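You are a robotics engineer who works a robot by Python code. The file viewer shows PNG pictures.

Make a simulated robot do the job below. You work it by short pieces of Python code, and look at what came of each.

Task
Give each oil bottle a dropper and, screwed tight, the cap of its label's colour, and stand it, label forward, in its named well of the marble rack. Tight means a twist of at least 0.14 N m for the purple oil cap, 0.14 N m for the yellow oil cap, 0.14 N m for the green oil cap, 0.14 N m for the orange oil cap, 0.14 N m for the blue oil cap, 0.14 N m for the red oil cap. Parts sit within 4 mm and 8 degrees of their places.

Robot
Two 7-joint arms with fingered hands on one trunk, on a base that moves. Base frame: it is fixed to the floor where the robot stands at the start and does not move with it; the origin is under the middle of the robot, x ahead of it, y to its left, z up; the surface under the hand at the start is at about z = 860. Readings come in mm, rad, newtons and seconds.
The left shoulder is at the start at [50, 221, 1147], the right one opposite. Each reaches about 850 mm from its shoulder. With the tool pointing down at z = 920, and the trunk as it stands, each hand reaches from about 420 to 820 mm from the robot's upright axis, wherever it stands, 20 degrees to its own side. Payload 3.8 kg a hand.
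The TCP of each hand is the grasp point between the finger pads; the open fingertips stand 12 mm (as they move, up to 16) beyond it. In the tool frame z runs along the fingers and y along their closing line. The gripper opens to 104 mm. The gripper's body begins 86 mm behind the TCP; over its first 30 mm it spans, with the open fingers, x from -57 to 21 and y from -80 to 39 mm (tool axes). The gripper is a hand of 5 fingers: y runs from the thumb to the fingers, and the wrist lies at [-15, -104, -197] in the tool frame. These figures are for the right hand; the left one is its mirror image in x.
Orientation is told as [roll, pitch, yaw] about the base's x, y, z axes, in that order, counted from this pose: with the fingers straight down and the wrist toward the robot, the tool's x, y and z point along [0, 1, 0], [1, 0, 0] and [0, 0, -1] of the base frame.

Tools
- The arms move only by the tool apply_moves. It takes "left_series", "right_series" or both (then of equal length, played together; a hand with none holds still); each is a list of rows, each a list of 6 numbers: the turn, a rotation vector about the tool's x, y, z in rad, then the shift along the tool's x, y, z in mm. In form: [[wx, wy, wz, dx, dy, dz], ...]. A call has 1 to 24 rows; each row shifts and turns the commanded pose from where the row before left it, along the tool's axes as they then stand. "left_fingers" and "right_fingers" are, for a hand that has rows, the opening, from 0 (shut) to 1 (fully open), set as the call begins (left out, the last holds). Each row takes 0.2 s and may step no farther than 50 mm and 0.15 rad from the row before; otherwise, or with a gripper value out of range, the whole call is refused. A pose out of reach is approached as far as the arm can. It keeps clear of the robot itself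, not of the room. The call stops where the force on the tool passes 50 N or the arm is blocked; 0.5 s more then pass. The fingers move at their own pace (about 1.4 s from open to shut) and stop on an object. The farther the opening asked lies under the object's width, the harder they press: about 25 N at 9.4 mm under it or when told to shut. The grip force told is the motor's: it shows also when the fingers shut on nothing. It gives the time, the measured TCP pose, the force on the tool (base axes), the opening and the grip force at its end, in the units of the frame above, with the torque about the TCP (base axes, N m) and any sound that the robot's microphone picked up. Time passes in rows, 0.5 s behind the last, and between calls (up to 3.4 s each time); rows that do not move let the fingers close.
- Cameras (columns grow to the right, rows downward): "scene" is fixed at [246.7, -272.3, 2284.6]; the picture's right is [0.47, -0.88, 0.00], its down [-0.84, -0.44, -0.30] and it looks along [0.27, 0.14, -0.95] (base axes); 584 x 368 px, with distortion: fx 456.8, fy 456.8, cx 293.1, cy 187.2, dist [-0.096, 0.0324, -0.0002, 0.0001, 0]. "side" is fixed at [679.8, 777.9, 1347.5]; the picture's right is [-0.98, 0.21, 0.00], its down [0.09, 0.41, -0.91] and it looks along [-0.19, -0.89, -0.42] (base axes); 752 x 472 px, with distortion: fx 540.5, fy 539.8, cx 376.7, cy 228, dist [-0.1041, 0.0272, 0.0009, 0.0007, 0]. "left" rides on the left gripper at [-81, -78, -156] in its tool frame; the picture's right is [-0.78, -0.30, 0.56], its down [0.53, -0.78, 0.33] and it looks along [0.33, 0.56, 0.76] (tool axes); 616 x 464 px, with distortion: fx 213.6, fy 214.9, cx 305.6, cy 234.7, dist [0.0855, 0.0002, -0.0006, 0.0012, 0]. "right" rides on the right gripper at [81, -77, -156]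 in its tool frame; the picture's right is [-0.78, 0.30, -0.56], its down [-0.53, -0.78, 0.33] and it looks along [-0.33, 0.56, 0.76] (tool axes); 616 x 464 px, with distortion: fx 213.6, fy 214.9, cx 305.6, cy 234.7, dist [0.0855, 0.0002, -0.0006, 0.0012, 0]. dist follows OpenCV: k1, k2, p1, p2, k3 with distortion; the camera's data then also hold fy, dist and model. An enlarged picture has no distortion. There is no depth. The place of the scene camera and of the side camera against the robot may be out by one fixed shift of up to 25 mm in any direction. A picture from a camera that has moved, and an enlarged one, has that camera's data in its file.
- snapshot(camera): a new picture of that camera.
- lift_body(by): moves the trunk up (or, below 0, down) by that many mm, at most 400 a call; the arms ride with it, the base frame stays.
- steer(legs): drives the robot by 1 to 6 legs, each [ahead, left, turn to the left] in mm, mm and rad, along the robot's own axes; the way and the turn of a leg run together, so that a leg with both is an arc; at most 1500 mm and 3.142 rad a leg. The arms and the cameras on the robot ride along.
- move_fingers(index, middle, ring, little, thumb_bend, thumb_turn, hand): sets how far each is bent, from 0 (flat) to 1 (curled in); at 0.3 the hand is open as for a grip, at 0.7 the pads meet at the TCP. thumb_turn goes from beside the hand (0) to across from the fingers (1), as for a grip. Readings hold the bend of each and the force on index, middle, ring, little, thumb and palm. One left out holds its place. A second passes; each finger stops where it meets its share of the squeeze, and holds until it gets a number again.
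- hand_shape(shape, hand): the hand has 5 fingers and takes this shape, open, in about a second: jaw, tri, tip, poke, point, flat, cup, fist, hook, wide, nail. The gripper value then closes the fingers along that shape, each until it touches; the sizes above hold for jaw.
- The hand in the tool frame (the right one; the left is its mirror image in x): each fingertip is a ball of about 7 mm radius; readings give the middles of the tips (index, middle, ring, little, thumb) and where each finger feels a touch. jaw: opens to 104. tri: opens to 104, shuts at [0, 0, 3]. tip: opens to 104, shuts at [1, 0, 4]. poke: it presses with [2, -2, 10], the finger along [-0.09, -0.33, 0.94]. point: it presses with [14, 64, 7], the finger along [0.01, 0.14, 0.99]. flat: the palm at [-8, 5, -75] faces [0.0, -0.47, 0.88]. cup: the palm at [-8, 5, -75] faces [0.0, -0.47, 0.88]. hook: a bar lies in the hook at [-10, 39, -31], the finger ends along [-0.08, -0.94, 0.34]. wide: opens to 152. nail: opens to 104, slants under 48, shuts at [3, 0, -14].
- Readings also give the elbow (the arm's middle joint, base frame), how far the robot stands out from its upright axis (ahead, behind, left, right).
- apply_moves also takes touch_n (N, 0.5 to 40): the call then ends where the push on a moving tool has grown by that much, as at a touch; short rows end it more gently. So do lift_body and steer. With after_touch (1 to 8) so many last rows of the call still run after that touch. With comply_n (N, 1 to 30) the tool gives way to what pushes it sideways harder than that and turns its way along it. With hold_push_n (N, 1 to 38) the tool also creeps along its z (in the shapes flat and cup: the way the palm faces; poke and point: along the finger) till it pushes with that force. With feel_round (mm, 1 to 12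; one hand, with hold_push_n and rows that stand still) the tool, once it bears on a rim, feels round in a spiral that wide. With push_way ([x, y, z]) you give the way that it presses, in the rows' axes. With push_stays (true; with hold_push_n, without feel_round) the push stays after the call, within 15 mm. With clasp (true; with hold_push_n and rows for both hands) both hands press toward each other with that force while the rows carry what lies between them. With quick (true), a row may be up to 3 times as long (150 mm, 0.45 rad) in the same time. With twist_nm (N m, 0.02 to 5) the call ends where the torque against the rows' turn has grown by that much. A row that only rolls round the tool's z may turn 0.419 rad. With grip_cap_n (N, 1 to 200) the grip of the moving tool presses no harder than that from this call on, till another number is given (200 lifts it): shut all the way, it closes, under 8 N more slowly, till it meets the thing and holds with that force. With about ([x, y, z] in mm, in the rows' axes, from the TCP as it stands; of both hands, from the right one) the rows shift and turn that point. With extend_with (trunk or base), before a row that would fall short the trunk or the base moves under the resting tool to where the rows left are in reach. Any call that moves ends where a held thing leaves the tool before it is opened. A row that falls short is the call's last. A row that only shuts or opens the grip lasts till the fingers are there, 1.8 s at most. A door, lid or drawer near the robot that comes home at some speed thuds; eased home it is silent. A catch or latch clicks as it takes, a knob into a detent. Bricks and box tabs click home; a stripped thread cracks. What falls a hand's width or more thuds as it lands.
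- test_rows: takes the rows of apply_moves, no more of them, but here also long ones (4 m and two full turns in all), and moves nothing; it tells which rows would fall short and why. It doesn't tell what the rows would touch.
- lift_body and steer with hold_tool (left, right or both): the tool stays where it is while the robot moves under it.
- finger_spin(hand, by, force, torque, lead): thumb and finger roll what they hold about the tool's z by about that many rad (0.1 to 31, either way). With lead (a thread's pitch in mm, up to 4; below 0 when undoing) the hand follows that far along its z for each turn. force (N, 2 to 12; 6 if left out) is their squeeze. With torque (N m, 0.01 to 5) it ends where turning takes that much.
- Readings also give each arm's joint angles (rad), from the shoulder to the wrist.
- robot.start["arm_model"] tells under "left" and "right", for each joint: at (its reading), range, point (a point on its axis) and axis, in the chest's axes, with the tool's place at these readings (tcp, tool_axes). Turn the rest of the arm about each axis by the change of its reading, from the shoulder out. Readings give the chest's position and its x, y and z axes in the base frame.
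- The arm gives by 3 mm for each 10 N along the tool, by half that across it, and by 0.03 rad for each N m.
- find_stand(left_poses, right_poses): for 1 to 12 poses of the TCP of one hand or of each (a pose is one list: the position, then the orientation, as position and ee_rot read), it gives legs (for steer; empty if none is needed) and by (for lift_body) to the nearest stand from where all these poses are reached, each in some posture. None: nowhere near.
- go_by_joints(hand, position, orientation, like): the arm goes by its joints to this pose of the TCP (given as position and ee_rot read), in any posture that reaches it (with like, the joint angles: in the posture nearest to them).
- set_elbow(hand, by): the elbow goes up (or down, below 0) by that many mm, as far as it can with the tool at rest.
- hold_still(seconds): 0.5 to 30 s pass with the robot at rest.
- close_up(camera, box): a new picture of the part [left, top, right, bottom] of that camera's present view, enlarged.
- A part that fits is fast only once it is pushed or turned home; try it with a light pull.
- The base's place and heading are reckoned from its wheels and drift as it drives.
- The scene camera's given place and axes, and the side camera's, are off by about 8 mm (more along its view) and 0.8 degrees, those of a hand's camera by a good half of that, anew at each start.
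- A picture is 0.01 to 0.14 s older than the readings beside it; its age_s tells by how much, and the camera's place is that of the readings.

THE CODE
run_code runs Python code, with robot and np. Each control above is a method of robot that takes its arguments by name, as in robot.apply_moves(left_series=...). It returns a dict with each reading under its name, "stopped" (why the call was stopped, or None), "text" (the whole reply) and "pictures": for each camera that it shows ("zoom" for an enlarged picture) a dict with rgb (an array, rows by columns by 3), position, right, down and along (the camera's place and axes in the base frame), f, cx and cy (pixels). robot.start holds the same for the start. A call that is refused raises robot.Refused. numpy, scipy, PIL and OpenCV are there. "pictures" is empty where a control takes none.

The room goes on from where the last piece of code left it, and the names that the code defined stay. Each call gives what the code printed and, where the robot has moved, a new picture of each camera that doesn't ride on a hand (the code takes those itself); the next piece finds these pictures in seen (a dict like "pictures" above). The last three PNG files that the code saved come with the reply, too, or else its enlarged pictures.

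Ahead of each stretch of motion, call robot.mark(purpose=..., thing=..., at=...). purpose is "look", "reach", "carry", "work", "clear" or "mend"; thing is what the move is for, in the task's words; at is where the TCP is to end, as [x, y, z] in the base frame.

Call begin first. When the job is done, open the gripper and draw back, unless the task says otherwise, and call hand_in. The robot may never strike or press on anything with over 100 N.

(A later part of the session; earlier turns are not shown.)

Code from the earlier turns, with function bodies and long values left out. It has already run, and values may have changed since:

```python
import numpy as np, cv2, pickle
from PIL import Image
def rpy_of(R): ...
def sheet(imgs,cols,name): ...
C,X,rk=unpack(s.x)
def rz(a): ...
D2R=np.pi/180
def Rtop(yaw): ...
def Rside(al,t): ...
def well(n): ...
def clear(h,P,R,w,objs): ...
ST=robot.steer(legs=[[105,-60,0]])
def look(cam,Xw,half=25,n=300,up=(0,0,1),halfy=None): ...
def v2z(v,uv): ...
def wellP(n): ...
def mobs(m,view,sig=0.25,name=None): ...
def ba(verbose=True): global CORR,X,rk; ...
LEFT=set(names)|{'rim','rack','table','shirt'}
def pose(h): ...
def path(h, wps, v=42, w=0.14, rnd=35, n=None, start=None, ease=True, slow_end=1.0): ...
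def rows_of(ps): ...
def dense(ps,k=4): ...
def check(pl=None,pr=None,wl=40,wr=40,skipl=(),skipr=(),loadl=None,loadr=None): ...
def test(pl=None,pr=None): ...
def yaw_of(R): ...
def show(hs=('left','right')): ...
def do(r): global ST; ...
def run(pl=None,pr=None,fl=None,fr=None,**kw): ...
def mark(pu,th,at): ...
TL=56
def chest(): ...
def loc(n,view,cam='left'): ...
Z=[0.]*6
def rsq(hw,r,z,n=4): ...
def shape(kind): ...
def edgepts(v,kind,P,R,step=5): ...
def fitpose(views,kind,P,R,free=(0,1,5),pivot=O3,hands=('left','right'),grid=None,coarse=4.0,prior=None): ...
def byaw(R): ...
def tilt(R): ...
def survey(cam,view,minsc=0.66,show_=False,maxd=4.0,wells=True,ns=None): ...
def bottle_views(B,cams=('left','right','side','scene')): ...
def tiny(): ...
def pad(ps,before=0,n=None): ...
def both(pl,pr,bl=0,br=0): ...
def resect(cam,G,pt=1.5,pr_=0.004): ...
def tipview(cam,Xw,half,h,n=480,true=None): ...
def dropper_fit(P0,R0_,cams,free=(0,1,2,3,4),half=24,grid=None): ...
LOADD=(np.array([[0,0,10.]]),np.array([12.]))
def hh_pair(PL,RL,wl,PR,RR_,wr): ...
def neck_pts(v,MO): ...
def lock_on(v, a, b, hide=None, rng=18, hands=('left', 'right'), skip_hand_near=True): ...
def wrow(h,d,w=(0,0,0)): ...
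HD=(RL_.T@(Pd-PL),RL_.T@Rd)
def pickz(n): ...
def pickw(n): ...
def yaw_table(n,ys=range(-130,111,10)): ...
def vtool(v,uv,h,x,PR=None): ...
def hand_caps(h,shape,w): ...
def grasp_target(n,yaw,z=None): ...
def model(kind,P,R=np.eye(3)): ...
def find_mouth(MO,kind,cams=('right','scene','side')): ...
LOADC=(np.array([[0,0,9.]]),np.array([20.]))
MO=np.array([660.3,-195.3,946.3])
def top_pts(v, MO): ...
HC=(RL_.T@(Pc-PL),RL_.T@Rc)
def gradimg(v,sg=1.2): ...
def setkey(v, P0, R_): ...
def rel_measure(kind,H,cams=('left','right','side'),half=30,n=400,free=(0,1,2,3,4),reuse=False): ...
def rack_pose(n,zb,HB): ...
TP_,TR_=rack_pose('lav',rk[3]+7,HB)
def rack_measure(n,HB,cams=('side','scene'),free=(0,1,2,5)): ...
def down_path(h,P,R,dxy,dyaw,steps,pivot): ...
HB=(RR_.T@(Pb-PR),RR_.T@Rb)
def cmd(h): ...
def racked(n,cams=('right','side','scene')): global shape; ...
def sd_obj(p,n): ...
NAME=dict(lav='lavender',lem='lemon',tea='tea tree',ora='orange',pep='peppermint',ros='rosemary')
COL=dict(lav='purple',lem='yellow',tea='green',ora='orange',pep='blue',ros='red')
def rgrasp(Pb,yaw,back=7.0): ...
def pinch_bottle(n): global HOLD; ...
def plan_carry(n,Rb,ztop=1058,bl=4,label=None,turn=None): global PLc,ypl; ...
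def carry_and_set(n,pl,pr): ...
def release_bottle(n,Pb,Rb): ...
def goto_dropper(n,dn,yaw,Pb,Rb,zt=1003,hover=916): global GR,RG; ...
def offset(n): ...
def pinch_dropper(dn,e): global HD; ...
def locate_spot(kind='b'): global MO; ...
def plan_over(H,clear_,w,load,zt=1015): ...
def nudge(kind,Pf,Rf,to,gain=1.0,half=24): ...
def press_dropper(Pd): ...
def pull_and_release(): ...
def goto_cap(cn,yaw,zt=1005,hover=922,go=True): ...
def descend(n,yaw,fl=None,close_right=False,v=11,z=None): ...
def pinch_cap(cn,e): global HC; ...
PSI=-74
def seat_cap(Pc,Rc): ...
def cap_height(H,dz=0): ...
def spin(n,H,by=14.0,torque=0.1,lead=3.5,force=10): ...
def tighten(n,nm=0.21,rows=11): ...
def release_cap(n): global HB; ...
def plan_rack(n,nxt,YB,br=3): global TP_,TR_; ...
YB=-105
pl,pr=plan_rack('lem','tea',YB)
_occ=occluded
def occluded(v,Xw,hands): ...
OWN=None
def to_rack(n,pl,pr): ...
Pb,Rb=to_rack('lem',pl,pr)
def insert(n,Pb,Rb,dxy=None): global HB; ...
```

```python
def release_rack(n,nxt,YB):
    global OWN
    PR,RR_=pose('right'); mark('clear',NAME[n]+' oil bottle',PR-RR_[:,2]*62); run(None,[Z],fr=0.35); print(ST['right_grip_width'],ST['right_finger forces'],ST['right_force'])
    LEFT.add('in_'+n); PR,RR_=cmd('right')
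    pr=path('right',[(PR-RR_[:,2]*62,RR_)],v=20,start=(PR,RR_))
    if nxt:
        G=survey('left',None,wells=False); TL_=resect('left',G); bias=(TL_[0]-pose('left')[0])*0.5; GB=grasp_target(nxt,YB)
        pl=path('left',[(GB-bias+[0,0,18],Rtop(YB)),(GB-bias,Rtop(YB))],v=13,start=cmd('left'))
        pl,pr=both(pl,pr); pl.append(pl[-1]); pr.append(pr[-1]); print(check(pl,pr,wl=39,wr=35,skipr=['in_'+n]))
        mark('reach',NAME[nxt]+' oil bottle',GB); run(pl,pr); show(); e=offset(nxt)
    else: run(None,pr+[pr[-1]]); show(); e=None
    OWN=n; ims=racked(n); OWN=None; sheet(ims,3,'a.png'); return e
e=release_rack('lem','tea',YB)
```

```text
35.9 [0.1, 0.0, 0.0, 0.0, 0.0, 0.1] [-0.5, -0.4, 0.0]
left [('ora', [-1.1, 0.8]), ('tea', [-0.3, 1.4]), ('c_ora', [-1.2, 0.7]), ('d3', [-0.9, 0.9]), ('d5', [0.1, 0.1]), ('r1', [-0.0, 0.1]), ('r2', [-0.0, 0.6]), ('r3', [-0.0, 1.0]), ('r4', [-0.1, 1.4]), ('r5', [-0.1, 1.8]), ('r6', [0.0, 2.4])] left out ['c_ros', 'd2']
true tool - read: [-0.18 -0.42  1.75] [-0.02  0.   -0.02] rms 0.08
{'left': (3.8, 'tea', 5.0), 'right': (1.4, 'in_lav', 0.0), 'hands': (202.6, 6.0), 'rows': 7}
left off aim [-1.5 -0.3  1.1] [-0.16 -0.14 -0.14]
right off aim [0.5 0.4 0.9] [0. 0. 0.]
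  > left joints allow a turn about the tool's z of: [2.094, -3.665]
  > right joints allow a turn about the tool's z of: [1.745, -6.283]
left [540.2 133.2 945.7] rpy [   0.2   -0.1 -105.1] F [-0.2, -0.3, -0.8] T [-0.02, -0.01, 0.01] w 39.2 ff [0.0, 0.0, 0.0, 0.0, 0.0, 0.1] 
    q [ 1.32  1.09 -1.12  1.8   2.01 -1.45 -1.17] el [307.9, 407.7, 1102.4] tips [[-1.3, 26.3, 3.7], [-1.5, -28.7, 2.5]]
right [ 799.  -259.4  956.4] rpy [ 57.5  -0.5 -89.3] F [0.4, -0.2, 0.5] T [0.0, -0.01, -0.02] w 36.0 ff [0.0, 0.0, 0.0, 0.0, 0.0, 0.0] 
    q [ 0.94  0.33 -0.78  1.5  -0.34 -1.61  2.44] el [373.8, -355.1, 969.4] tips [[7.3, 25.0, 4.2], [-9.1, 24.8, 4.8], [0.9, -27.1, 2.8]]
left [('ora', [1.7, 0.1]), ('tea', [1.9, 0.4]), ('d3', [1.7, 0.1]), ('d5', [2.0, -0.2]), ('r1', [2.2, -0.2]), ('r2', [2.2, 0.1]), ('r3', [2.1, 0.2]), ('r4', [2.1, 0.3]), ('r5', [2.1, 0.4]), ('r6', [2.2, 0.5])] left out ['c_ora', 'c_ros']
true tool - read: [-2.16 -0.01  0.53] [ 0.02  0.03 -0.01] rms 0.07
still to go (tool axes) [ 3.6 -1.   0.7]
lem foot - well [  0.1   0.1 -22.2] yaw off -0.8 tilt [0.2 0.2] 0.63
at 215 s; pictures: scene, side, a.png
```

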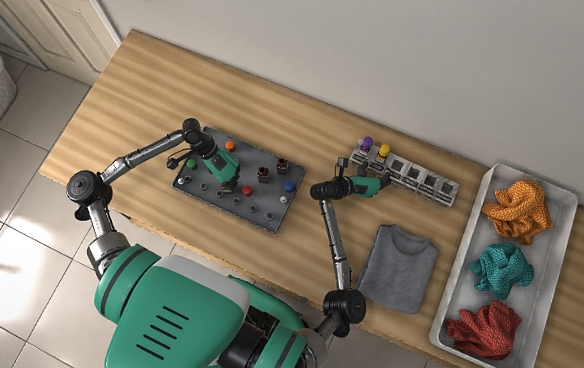

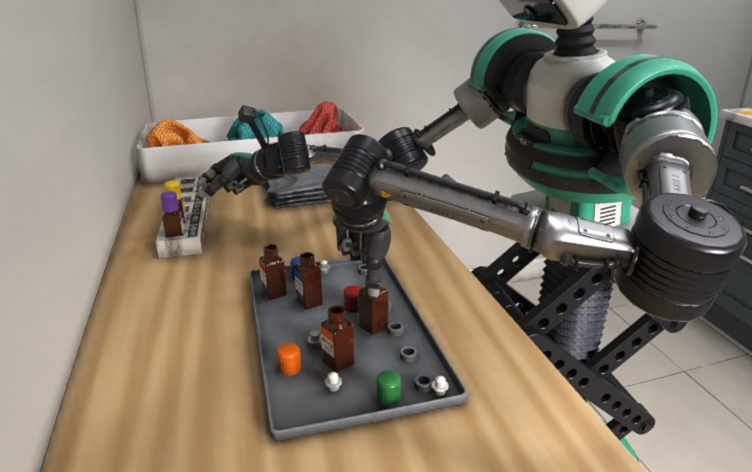

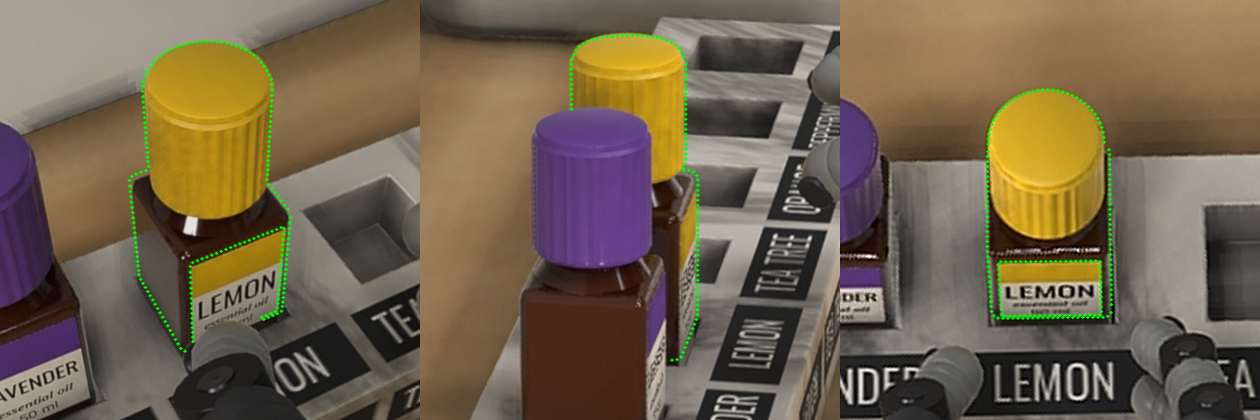

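```python
def centre(n,e,tol=1.8):
    if np.abs(e).max()>tol: run([[0,0,0]+[float(x) for x in e*0.75],Z]); e=offset(n)
    return e
e=centre('tea',e)
Pb,Rb=pinch_bottle('tea'); pl,pr=plan_carry('tea',Rb,bl=3)
```

```text
left [('ora', [0.3, 0.9]), ('tea', [0.5, 1.1]), ('d3', [0.3, 0.8]), ('d5', [0.6, 0.5]), ('r1', [0.6, 0.5]), ('r2', [0.7, 0.8]), ('r3', [0.7, 0.9]), ('r4', [0.6, 1.0]), ('r5', [0.7, 1.1]), ('r6', [0.6, 1.2])] left out ['c_ora', 'c_ros']
true tool - read: [-0.67 -0.77  0.5 ] [ 0.05  0.03 -0.01] rms 0.06
still to go (tool axes) [-1.1 -0.4 -0.1]
  > left joints allow a turn about the tool's z of: [2.094, -3.665]
left [543.4 133.4 944.7] rpy [   0.2   -0.1 -105.1] F [-0.7, 0.2, -0.5] T [-0.05, 0.02, 0.0] w 15.9 ff [6.9, 0.0, 0.0, 0.0, 6.6, 0.0] 
    q [ 1.32  1.08 -1.12  1.79  2.01 -1.45 -1.17] el [306.3, 408.0, 1096.8] tips [[-0.8, 13.6, 4.3], [-0.2, -18.0, 2.7]]
[-0.081  0.617 -0.397] yaw -151.7415054258204 -151.49890925651198 [-0.4  0.8] 0.5952961546768668
[-2.159 -1.127 79.789]
left yaw -105.13775540650606 -> -28.39624998068568
{'left': (45.4, 'c_ros', 0.0), 'left load': (2.6, 'r3', 0.0), 'right': (37.3, 'in_lav', 0.0), 'hands': (26.4, 17.25), 'rows': 18}
every row is in reach
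at 217 s; pictures: scene, side, a.png
```

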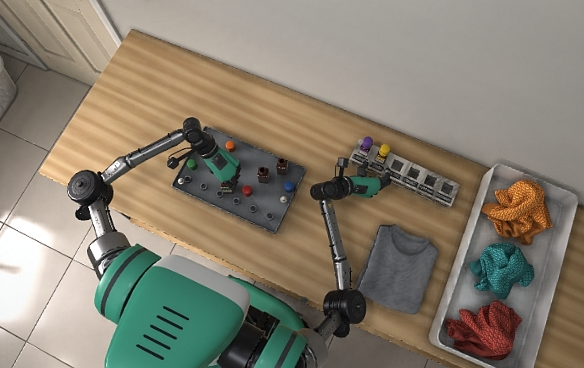

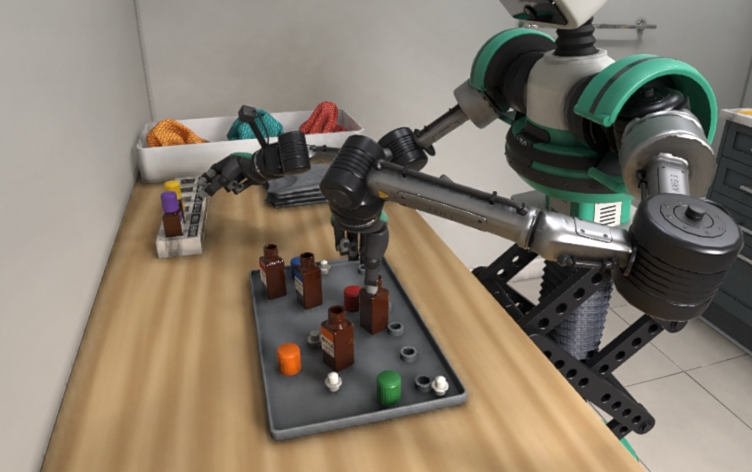

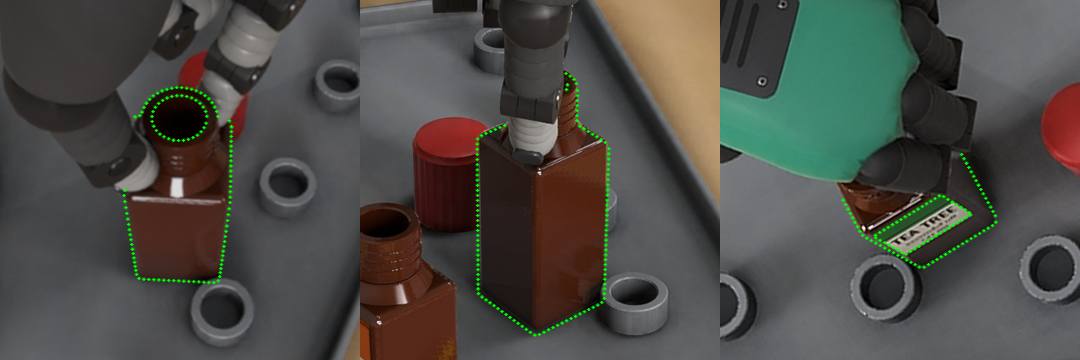

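```python
Pb,Rb=carry_and_set('tea',pl,pr)
Pb,Rb=release_bottle('tea',Pb,Rb)
for n in ['d2','d3','c_tea']: yaw_table(n)
```

```text
left off aim [ 0.2 -1.4 -0.9] [0.08 0.15 0.21]
right off aim [-0.8 -0.8  0.1] [0.1  0.2  0.13]
  > left joints allow a turn about the tool's z of: [1.396, -1.222]
  > right joints allow a turn about the tool's z of: [2.269, -1.222]
left [ 662.2 -195.   945.4] rpy [  0.    0.2 -28.2] F [-0.3, 0.7, -1.4] T [-0.04, -0.02, 0.0] w 14.6 ff [9.7, 0.0, 0.0, 0.0, 9.5, 0.1] 
    q [ 1.66  0.13 -1.53  1.39  1.04 -1.14  0.86] el [447.3, 169.9, 1135.0] tips [[-1.4, 12.6, 4.5], [-1.2, -17.0, 3.4]]
right [ 676.  -258.6  951.7] rpy [56.1  0.2 15.1] F [-0.3, -0.2, -0.5] T [-0.02, 0.01, -0.01] w 56.5 ff [0.0, 0.1, 0.0, 0.0, 0.0, 0.0] 
    q [ 0.88  0.95 -0.66  1.44  2.03 -0.99  0.1 ] el [294.9, -507.7, 1025.4] tips [[8.5, 35.6, 3.4], [-9.2, 35.6, 3.6], [-1.0, -36.5, 2.3]]
hanging [ 657.643 -198.039  865.571] [ 659.976 -196.258  865.615] -76.20527982382623 [ 0.4 -1.4] 0.559065199572566
STOPPED: stopped in row 6 (left hand): the force on the tool changed by as much as was asked; the commanded pose now lies on the row's line, as far along as the tool got
  > left joints allow a turn about the tool's z of: [1.396, -1.222]
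  > stopped in row 6 (left hand): the force on the tool changed by as much as was asked; the commanded pose now lies on the row's line, as far along as the tool got
left [ 663.  -193.3  940.4] rpy [  0.    0.3 -28.2] F [0.5, 0.5, -0.6] T [-0.02, -0.03, 0.02] w 14.5 ff [9.9, 0.0, 0.1, 0.0, 9.7, 0.0] 
    q [ 1.65  0.13 -1.53  1.39  1.04 -1.14  0.86] el [446.3, 172.4, 1133.1] tips [[-1.4, 12.6, 4.5], [-1.2, -17.0, 3.4]]
[ 0.8  1.7 -5. ]
standing [ 657.097 -197.053  859.223] -74.24076567370194 0.6425416621105638 32.9
d2 -130:-12 -120:-12 -110:-8 -100:-11 -90:-11 -80:-7 -70:-2 -60:2 -50:7 -40:12 -30:15 -20:15 -10:17 0:20 10:16 20:10 30:4 40:0 50:-6 60:-11 70:-15 80:-12 90:-7 100:-1 110:4
d3 -130:3 -120:5 -110:5 -100:-1 -90:-6 -80:-8 -70:-9 -60:-9 -50:-8 -40:-6 -30:-3 -20:2 -10:-1 0:-5 10:-6 20:-10 30:-12 40:-15 50:-17 60:-12 70:-12 80:-11 90:-9 100:-8 110:-7
c_tea -130:4 -120:4 -110:4 -100:4 -90:4 -80:4 -70:4 -60:4 -50:4 -40:4 -30:5 -20:8 -10:8 0:6 10:5 20:5 30:6 40:4 50:3 60:3 70:4 80:4 90:4 100:4 110:4
at 224 s; pictures: scene, side, a.png
```

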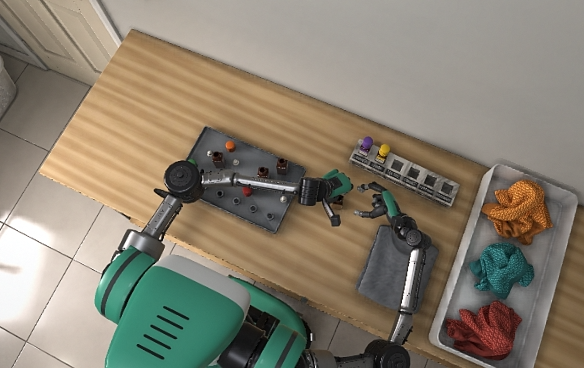

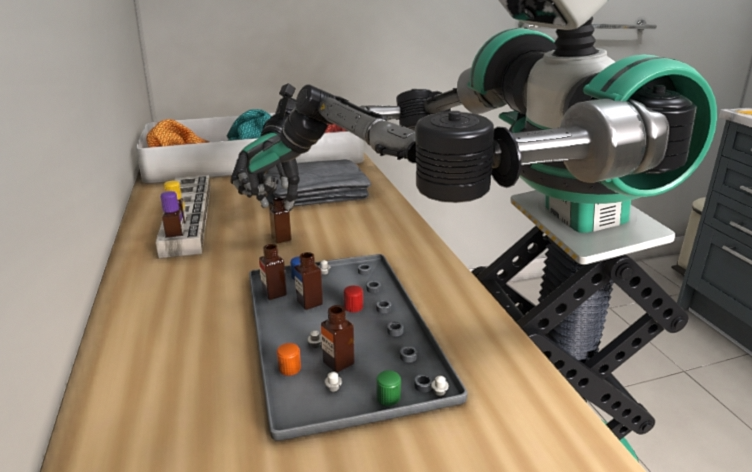

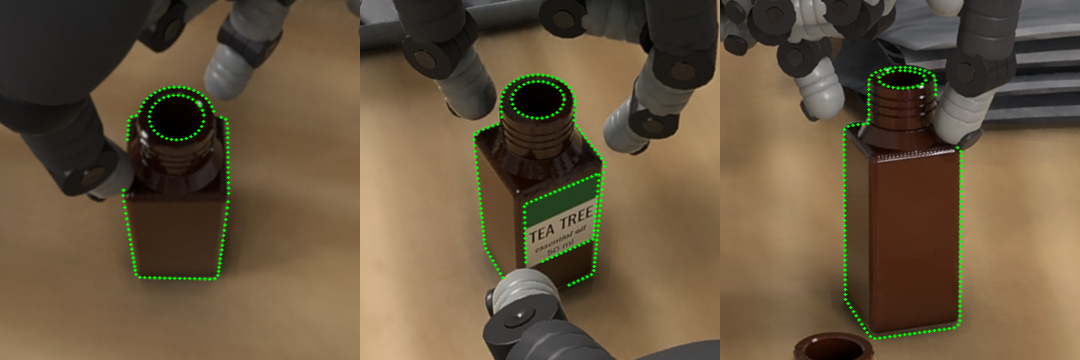

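```python
goto_dropper('tea','d2',-12,Pb,Rb,zt=1008)
```

```text
{'left': (2.6, 'spot', 0.5), 'right': (9.9, 'spot', 7.75), 'hands': (20.0, 0.0), 'rows': 16} {'left': (20.8, 'd2', 15.0), 'right': (9.9, 'spot', 7.75), 'hands': (20.0, 0.0), 'rows': 16} every row is in reach
left off aim [2.9 0.2 1.5] [-0.14 -0.09 -0.32]
right off aim [ 0.1 -0.4 -0.4] [ 0.04  0.19 -0.29]
  > left joints allow a turn about the tool's z of: [3.142, -2.618]
  > right joints allow a turn about the tool's z of: [2.443, -1.396]
left [621.9 251.3 917.5] rpy [ -0.1  -0.1 -12.3] F [-0.1, 0.3, 0.3] T [0.01, 0.0, 0.04] w 32.9 ff [0.1, 0.0, 0.0, 0.1, 0.1, 0.0] 
    q [ 1.45  1.4  -1.4   1.98  1.23 -0.92  0.47] el [229.8, 444.7, 1134.6] tips [[0.0, 24.0, 4.4], [0.5, -24.6, 2.6]]
right [ 660.1 -203.9  912.1] rpy [56.1  0.2 15.5] F [-0.4, -0.6, 0.1] T [0.02, -0.02, -0.01] w 56.5 ff [0.0, 0.0, 0.0, 0.0, 0.0, 0.0] 
    q [ 0.8   0.91 -0.72  1.54  1.96 -0.85  0.14] el [290.2, -501.7, 1011.9] tips [[8.5, 35.6, 3.4], [-9.2, 35.6, 3.6], [-1.0, -36.5, 2.3]]
bottle in right tool [ 4.144 -1.871  5.817] 0.864071487207557
at 228 s; pictures: scene, side, a.png
```

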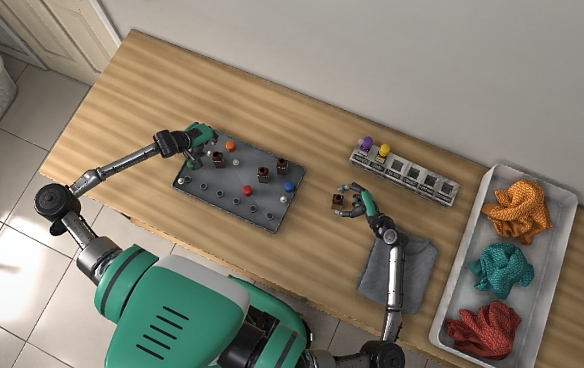

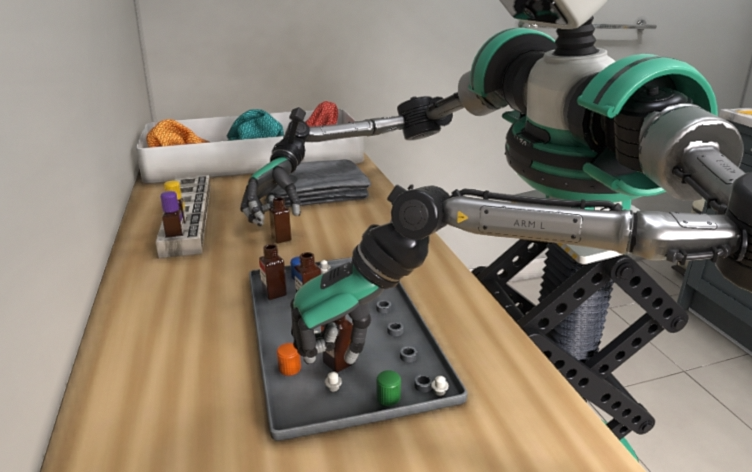

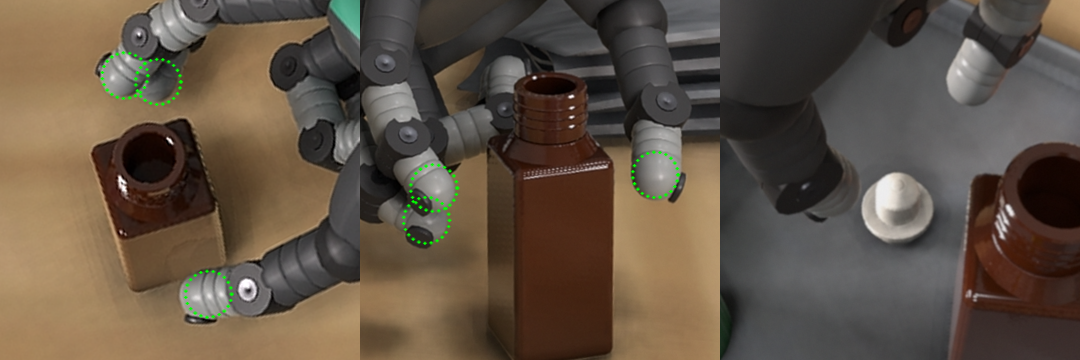

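```python
e=descend('d2',-12,fl=0.27,close_right=True)
sheet([tipview('left',X['d2'],30,'left',360),tipview('side',X['d2'],30,'left',360)],2,'a.png')
```

```text
left [('ora', [-1.7, 0.5]), ('c_tea', [-1.0, 0.1]), ('d2', [-1.6, -0.0]), ('d3', [-1.5, 0.6]), ('r1', [-0.9, -0.2]), ('r2', [-0.8, 0.3]), ('r3', [-0.8, 0.7])] left out ['pep', 'c_ora', 'c_ros']
true tool - read: [ 0.96 -0.53  1.12] [ 0.06  0.02 -0.01] rms 0.13
{'left': (14.6, 'table', 6.0), 'hands': (396.6, 6.0), 'rows': 7}
left off aim [ 0.3 -0.1 -0.3] [0.26 0.12 0.25]
  > left joints allow a turn about the tool's z of: [3.142, -2.618]
  > right joints allow a turn about the tool's z of: [2.443, -1.396]
left [618.8 251.3 886.4] rpy [  0.2   0.2 -11.7] F [-0.2, 0.5, 0.3] T [-0.02, -0.02, -0.03] w 27.9 ff [0.0, 0.0, 0.0, 0.1, 0.1, 0.1] 
    q [ 1.4   1.39 -1.43  1.98  1.15 -0.86  0.51] el [233.8, 443.1, 1125.5] tips [[0.5, 21.0, 3.5], [-0.1, -21.4, 3.1]]
right [ 660.  -203.9  912.1] rpy [56.1  0.1 15.5] F [1.0, 0.2, 0.0] T [-0.01, -0.01, -0.05] w 25.3 ff [7.4, 9.3, 0.1, 0.0, 16.7, 0.0] 
    q [ 0.8   0.91 -0.72  1.54  1.96 -0.85  0.14] el [294.0, -498.6, 1009.5] tips [[8.3, 18.5, 4.0], [-8.6, 18.0, 4.3], [-0.1, -23.0, 2.7]]
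left [('ora', [-1.0, -0.1]), ('c_tea', [-0.6, -0.2]), ('d2', [-1.0, -0.4]), ('d3', [-0.7, -0.1]), ('r2', [-0.5, -0.2]), ('r3', [-0.6, -0.0])] left out ['c_ora', 'r1']
true tool - read: [0.59 0.11 0.39] [0.06 0.02 0.01] rms 0.11
still to go (tool axes) [-0.1 -0.4 -0.5]
at 229 s; pictures: scene, side, a.png
```

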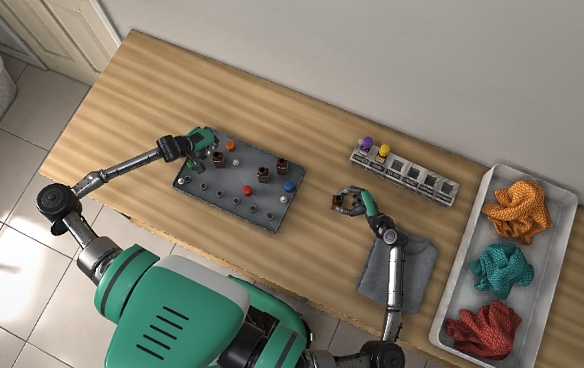

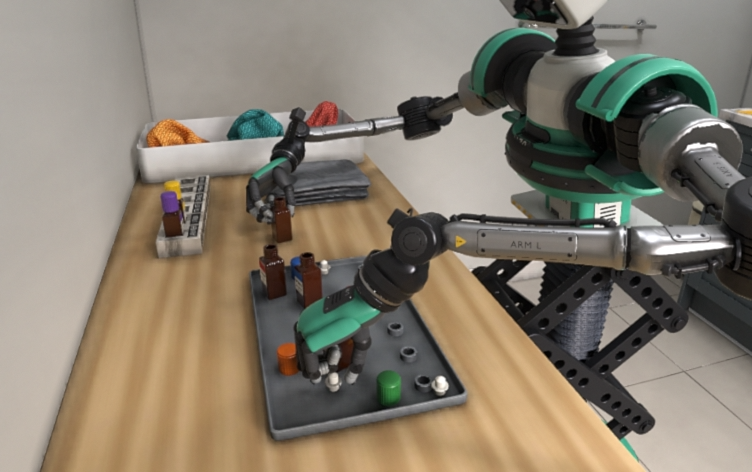

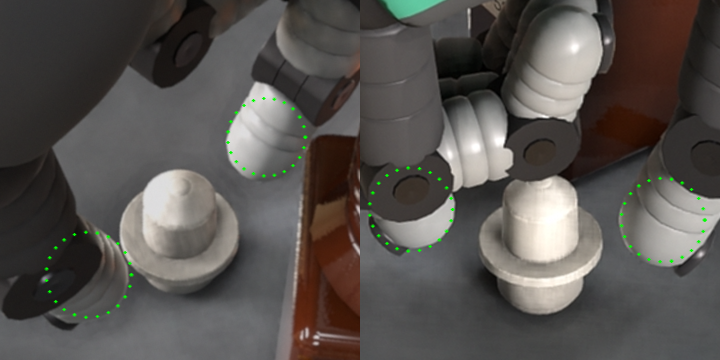

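```python
def pinch_dropper(dn,e,tol=1.6):
    global HD
    if np.abs(e).max()>tol: run([[0,0,0]+[float(x) for x in e*0.7],Z]); offset(dn)
    run([Z],fl=0.0,grip_cap_n=7); show(['left']); LEFT.discard(dn)
    P0=X[dn]-[0,0,24]; V=[look(c,P0+[0,0,12],24,240) for c in ('left','side')]
    Pd,Rd,sc,ims=fitpose(V[:1],'dropper',P0,np.eye(3),free=(0,1),pivot=np.array([0,0,15.])); print(Pd-P0,sc)
    PL,RL_=pose('left'); HD=(RL_.T@(Pd-PL),RL_.T@Rd); print(HD[0]); return ims+[V[1]['rgb']]
def plan_over(H,clear_,w,load,zt=1015):
    PL,RL_=cmd('left'); y0=yaw_of(RL_); T=MO+[0,0,clear_]-Rtop(PSI)@H[0]; d=PL[:2]-T[:2]; d/=np.linalg.norm(d); dy=np.clip((PSI-y0)*0.04,-3,3)
    pl=path('left',[(np.r_[PL[:2],zt],Rtop(y0+dy)),(np.r_[T[:2]+d*18,max(zt,T[2]+42)],Rtop(PSI-dy)),(T,Rtop(PSI))],v=46,w=0.148,rnd=48,start=(PL,RL_)); pl.append(pl[-1])
    c=check(pl,wl=w,wr=26,loadl=load,skipl=['rim','spot','r1','r2','r3','r4','r5','r6']); tt=test(pl).split('\n')[0]; print(c,tt)
    assert c['left'][0]>4 and c['left load'][0]>4 and c['hands'][0]>10 and 'every row' in tt and c['rows']<=24
    return pl,T
def dropper_over(dn,e,zt=1018):
    ims=pinch_dropper(dn,e); ims+=locate_spot(); sheet(ims,5,'b.png')
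    assert 5<ST['left_grip_width']<12 and min(ST['left_finger forces'][0],ST['left_finger forces'][4])>2.5 and abs(HD[0][0])<3.3
    pl,T=plan_over(HD,5.5,8,LOADD,zt)
    mark('carry','dropper',T-[0,0,15]); run(pl); show(['left'])
    V,Pd,Rd,ims=rel_measure('dropper',HD,half=24,n=400); sheet(ims,3,'a.png'); return Pd,Rd
PSI=-76
Pd,Rd=dropper_over('d2',e,zt=1025)
```

```text
> left joints allow a turn about the tool's z of: [3.142, -2.618]
left [618.9 251.3 886.8] rpy [  0.2   0.2 -11.7] F [-0.1, 0.3, 0.9] T [0.0, 0.0, 0.0] w 7.4 ff [6.5, 0.1, 0.0, 0.0, 6.1, 0.0] 
    q [ 1.4   1.39 -1.43  1.98  1.15 -0.86  0.51] el [233.8, 443.1, 1125.5] tips [[-1.0, 9.6, 4.3], [-0.2, -12.2, 3.1]]
[-1.263 -0.51   0.   ] 0.7280969892215321
[-0.97  -1.986 20.395]
[('right', np.float64(0.81), array([ 655.1, -198.3,  946.5])), ('scene', np.float64(0.72), array([ 655.9, -196.8,  946.5])), ('side', np.float64(0.69), array([ 656.1, -196.5,  946.5]))]
mouth [ 655.905 -196.778  946.5  ]
{'left': (14.5, 'table', 0.0), 'left load': (15.0, 'ora', 2.0), 'hands': (27.2, 16.0), 'rows': 17} every row is in reach
left off aim [-0.3  0.5  0.9] [-0.03  0.11  0.25]
  > left joints allow a turn about the tool's z of: [0.524, -2.094]
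left [ 657.  -198.   973.3] rpy [ -0.1   0.  -75.7] F [0.5, -0.2, 0.2] T [-0.02, 0.0, -0.01] w 7.0 ff [6.7, 0.0, 0.0, 0.1, 6.6, 0.0] 
    q [ 1.63  0.12 -1.37  1.15  1.62 -1.09 -0.35] el [450.8, 165.8, 1134.4] tips [[-1.0, 9.6, 4.3], [-0.4, -11.8, 3.0]]
left [-0.2 -1.1]; right [0.3 1.3]; side [-0.5 -0. ]; 
 dropper foot - mouth [-1.3 -1.4  6. ] tilt [1.8 0.1] sc 0.71 vs read [-0.9 -1.9 -0.4]
at 235 s; pictures: scene, side, b.png, a.png
```

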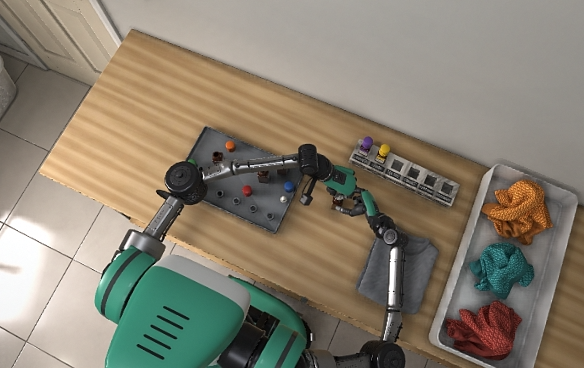

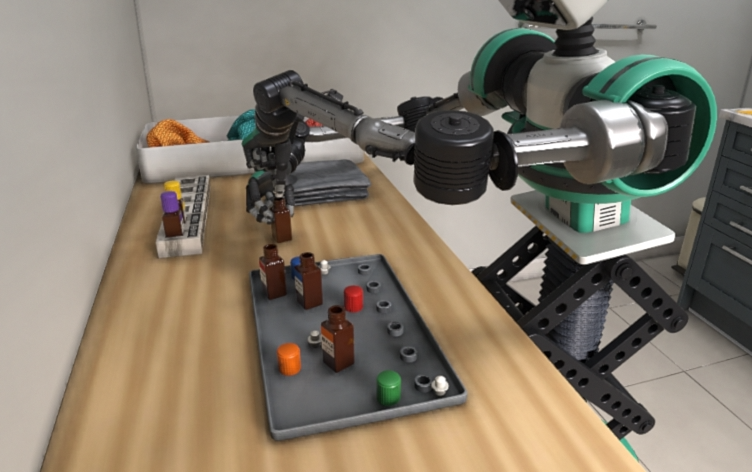

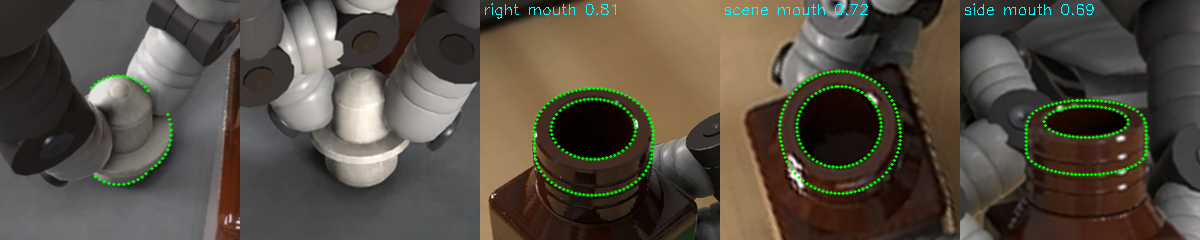

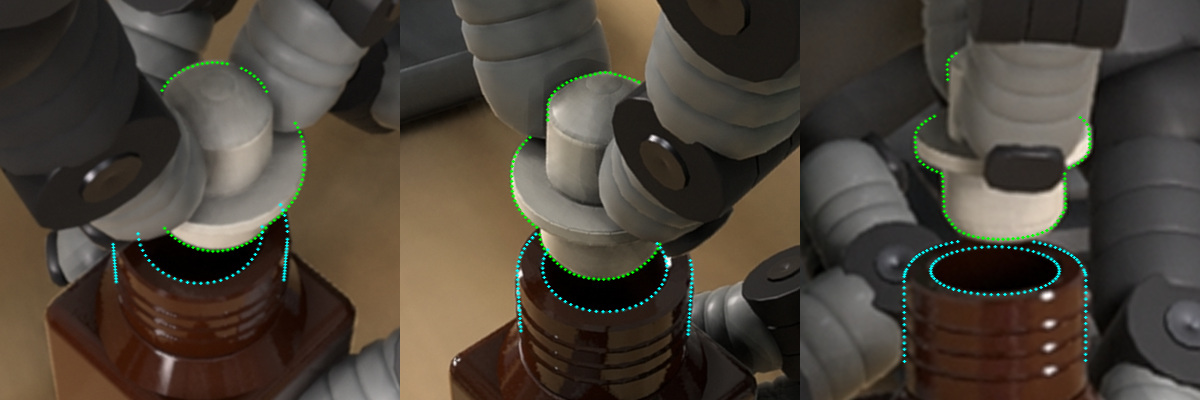

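```python
def dropper_in(Pd,Rd):
    Pd,Rd=nudge('dropper',Pd,Rd,2.2); Image.open('a.png').resize((990,330)).save('b.png')
    if np.linalg.norm((Pd-MO)[:2])<1.1 and np.abs(tilt(Rd)).max()<5: return press_dropper(Pd),Pd,Rd
    return None,Pd,Rd
ok,Pd,Rd=dropper_in(Pd,Rd); print(ok)
```

```text
cmd - read [-0.6 -0.7 -0.4] step [ 1.6  1.8 -3.6]
moved [-0.9  1.6 -3.7] F [-0.4, 0.3, 0.1]
left [-2.4 -0.9]; right [0.3 1.3]; side [-0.5  0.1]; 
 dropper foot - mouth [0.3 0.6 3.4] tilt [ 1.5 -0.9] sc 0.66 vs read [2.5 0.5 1.1]
STOPPED: stopped in row 9 (left hand): the force on the tool changed by as much as was asked; the commanded pose now lies on the row's line, as far along as the tool got
  > left joints allow a turn about the tool's z of: [0.524, -2.094]
  > heard: snap
  > stopped in row 9 (left hand): the force on the tool changed by as much as was asked; the commanded pose now lies on the row's line, as far along as the tool got
left [ 656.6 -198.9  958. ] rpy [ -0.1  -0.2 -76.2] F [-0.1, -0.3, 1.0] T [-0.06, -0.04, -0.04] w 6.5 ff [13.3, 0.0, 0.0, 0.1, 12.7, 0.0] 
    q [ 1.6   0.12 -1.37  1.15  1.61 -1.08 -0.37] el [450.2, 167.3, 1119.2] tips [[-0.7, 8.6, 4.6], [1.2, -12.0, 3.2]]
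right [ 659.9 -204.1  911.9] rpy [56.   0.1 15.5] F [0.3, 0.1, 0.5] T [0.0, 0.0, 0.0] w 23.4 ff [9.4, 11.7, 0.1, 0.1, 20.8, 0.1] 
    q [ 0.81  0.91 -0.72  1.54  1.95 -0.85  0.14] el [293.8, -497.5, 1010.0] tips [[7.9, 17.2, 3.8], [-7.1, 17.4, 3.4], [-0.1, -23.0, 2.7]]
moved [  0.5  -2.5 -11.6] expected -12.508087829126202
True
at 237 s; pictures: scene, side, b.png, a.png
```

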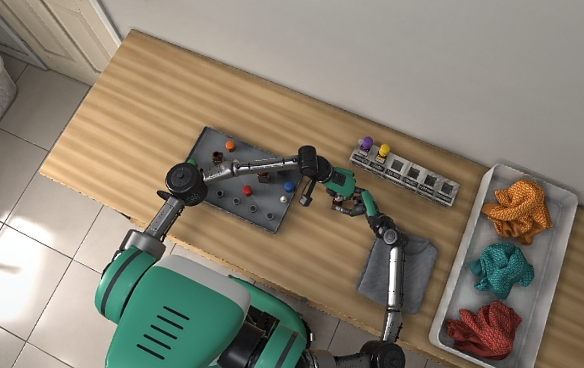

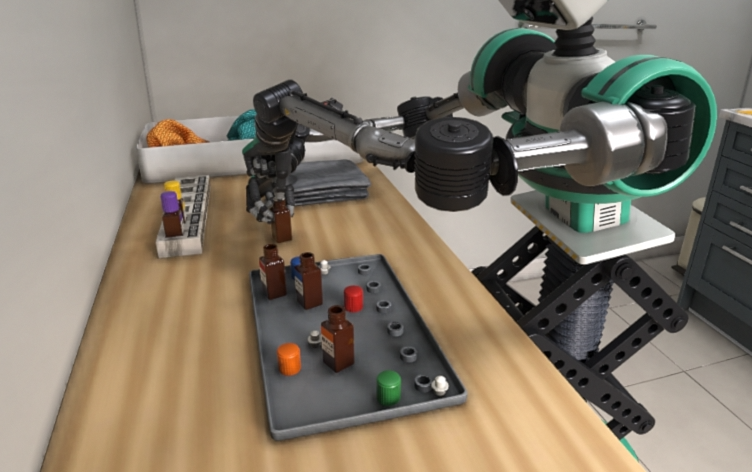

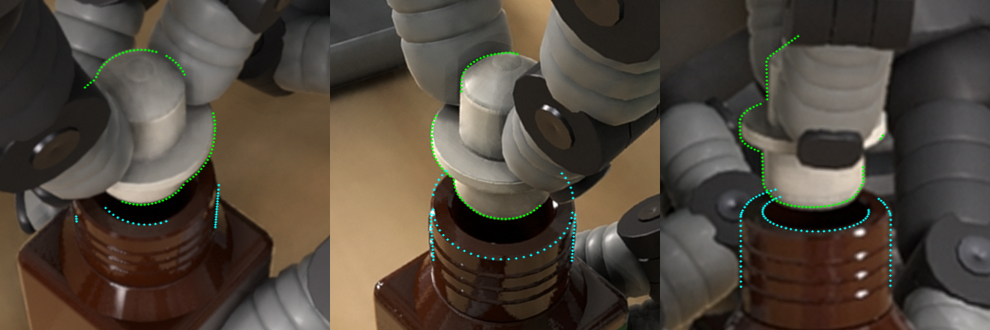

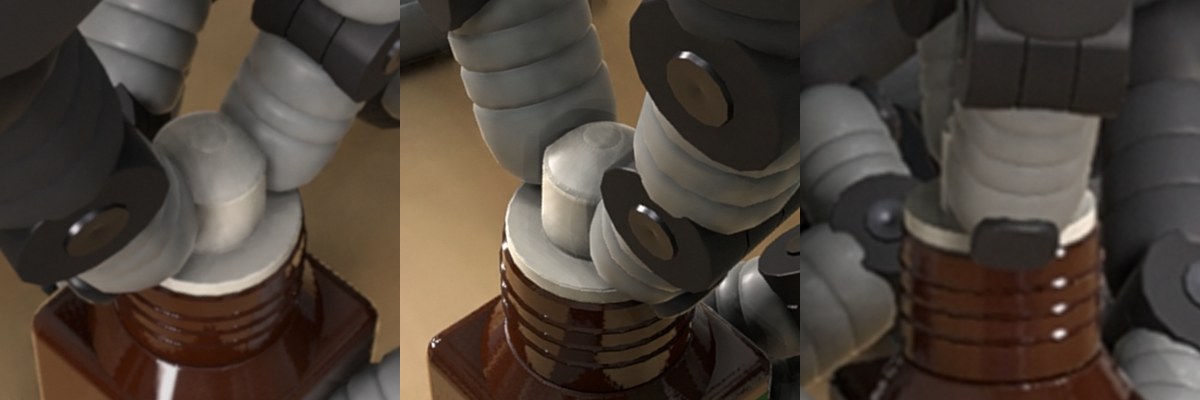

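```python
pull_and_release(); yaw_table('c_tea',range(-50,31,10)); goto_cap('c_tea',-15,zt=1008)
e=descend('c_tea',-15)
sheet([tipview('left',X['c_tea'],40,'left',360),tipview('side',X['c_tea'],45,'left',360)],2,'a.png')
```

```text
pull: stopped in row 3 (left hand): the force on the tool changed by as much as was asked; the commanded pose now lies on the row's line, as far along as the tool got [ 1.6  1.5 -0.6] [-0.3, -1.4, 0.4]
c_tea -50:4 -40:4 -30:5 -20:8 -10:8 0:6 10:5 20:5 30:6
{'left': (17.6, 'c_tea', 16.0), 'hands': (15.9, 0.0), 'rows': 17} every row is in reach
left off aim [-1.   0.1 -0.4] [ 0.14 -0.16 -0.3 ]
  > left joints allow a turn about the tool's z of: [3.316, -2.443]
left [554.3 281.6 921.6] rpy [  0.2  -0.1 -15.3] F [-0.2, -0.9, -0.2] T [-0.03, 0.05, -0.01] w 40.1 ff [0.0, 0.0, 0.0, 0.0, 0.0, 0.0] 
    q [ 1.4   1.67 -1.36  2.17  1.34 -0.84  0.32] el [157.9, 456.4, 1153.3] tips [[-1.1, 28.2, 4.4], [0.6, -29.6, 2.6]]
left [('ora', [-2.1, 1.0]), ('c_tea', [-0.7, 0.1]), ('c_ros', [-0.8, 2.0]), ('d3', [-1.7, 1.2]), ('d5', [-0.2, -0.0]), ('r1', [-0.4, 0.1]), ('r2', [-0.5, 0.7]), ('r3', [-0.5, 1.2]), ('r4', [-0.5, 1.8])] left out ['c_ora']
true tool - read: [-0.07 -0.62  1.83] [ 0.03 -0.03  0.  ] rms 0.1
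{'left': (11.0, 'r1', 6.0), 'hands': (444.8, 6.0), 'rows': 7}
left off aim [0.2 0.3 0.7] [ 0.24 -0.    0.27]
  > left joints allow a turn about the tool's z of: [3.316, -2.443]
left [555.5 282.1 890.8] rpy [  0.2   0.1 -14.7] F [-0.7, -0.6, 0.1] T [-0.01, -0.02, -0.01] w 40.1 ff [0.0, 0.1, 0.0, 0.0, 0.1, 0.1] 
    q [ 1.34  1.65 -1.41  2.15  1.25 -0.77  0.37] el [162.9, 455.5, 1151.0] tips [[-1.1, 28.2, 4.4], [0.6, -29.6, 2.6]]
left [('ora', [-3.3, 1.5]), ('c_tea', [-1.2, 0.3]), ('c_ros', [-1.5, 2.5]), ('d3', [-2.4, 1.5]), ('d5', [-0.5, 0.2]), ('r1', [-1.0, 0.4]), ('r2', [-1.0, 1.1]), ('r3', [-1.0, 1.7]), ('r4', [-1.0, 2.3])] left out ['c_ora']
true tool - read: [ 0.29 -0.96  1.89] [ 0.08 -0.02  0.05] rms 0.13
still to go (tool axes) [ 0.4 -0.5  1.7]
at 245 s; pictures: scene, side, a.png
```

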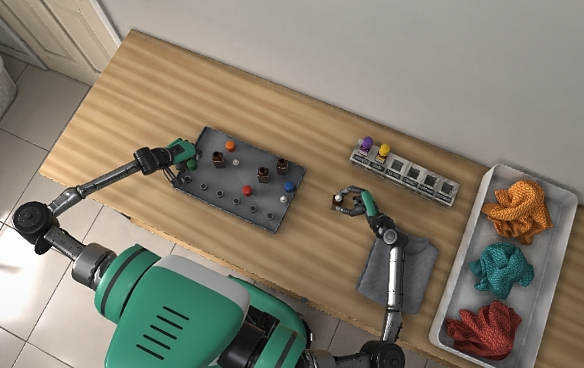

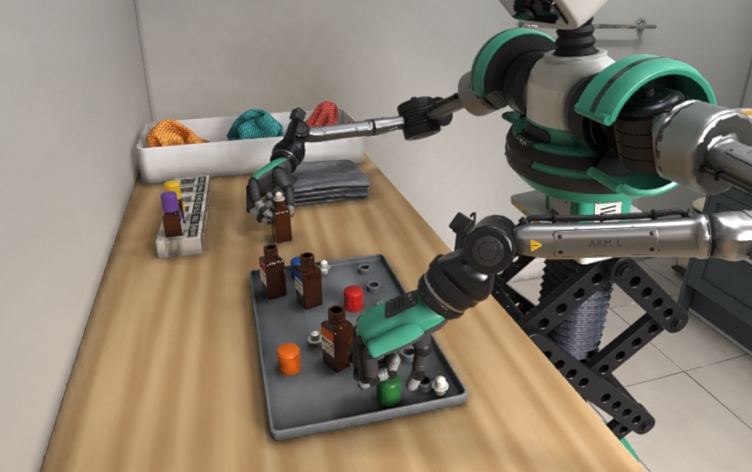

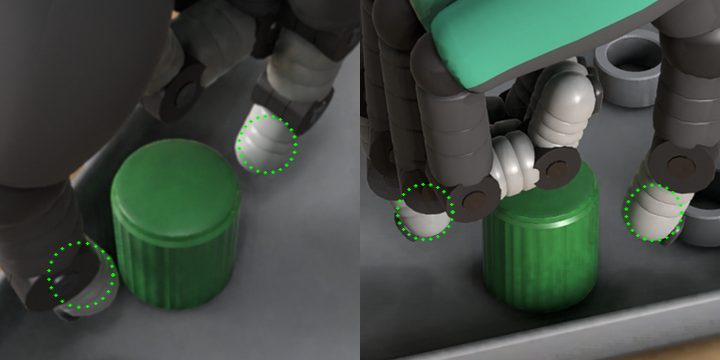

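```python
def cap_over(cn,e,zt=1016):
    ims=pinch_cap(cn,e); ims+=locate_spot('t'); sheet(ims,5,'b.png')
    assert 17<ST['left_grip_width']<28 and min(ST['left_finger forces'][0],ST['left_finger forces'][4])>3
    pl,T=plan_over(HC,18.0,24,LOADC,zt)
    mark('carry',COL[cn[2:]]+' oil cap',T-[0,0,24]); run(pl); show(['left'])
    V,Pc,Rc,ims=rel_measure('cap',HC,half=36,n=400); sheet(ims,3,'a.png'); return Pc,Rc
PSI=-74
Pc,Rc=cap_over('c_tea',e,zt=1020)
```

```text
> left joints allow a turn about the tool's z of: [3.316, -2.443]
left [555.4 282.1 891. ] rpy [  0.2  -0.1 -14.7] F [-0.7, 0.1, 1.3] T [0.03, 0.0, -0.02] w 23.3 ff [9.1, 0.0, 0.0, 0.0, 9.1, 0.1] 
    q [ 1.34  1.65 -1.41  2.15  1.25 -0.77  0.37] el [161.8, 456.1, 1151.2] tips [[-0.5, 16.8, 3.6], [0.1, -20.5, 3.0]]
[-0.983  1.271  0.   ] 0.7111632397439759
[ 0.236 -2.225 24.431]
[('right', np.float64(0.85), array([ 654.9, -198.2,  946.5])), ('scene', np.float64(0.88), array([ 655.7, -196.8,  946.5])), ('side', np.float64(0.89), array([ 655.8, -197.5,  946.5]))]
mouth [ 655.713 -196.801  946.5  ]
{'left': (17.5, 'table', 0.0), 'left load': (35.2, 'd5', 0.0), 'hands': (33.5, 16.0), 'rows': 17} every row is in reach
left off aim [-0.3  0.   2.7] [-0.24  0.23 -0.08]
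  > left joints allow a turn about the tool's z of: [0.698, -2.094]
left [ 655.8 -199.   991.6] rpy [ -0.3  -0.2 -74.1] F [-1.0, -1.5, 0.8] T [0.03, 0.0, 0.0] w 23.1 ff [9.1, 0.1, 0.0, 0.0, 8.9, 0.1] 
    q [ 1.63  0.12 -1.34  1.16  1.6  -1.12 -0.3 ] el [446.8, 168.1, 1133.0] tips [[-0.5, 16.8, 3.6], [-0.3, -20.1, 2.5]]
left [0.  0.8]; right [-0.2  0.5]; side [0.2 0.1]; 
 cap foot - mouth [ 0.6 -0.7 21.9] tilt [-0.8  0.3] sc 0.62 vs read [ 1.  -0.6  1.2]
at 250 s; pictures: scene, side, b.png, a.png
```

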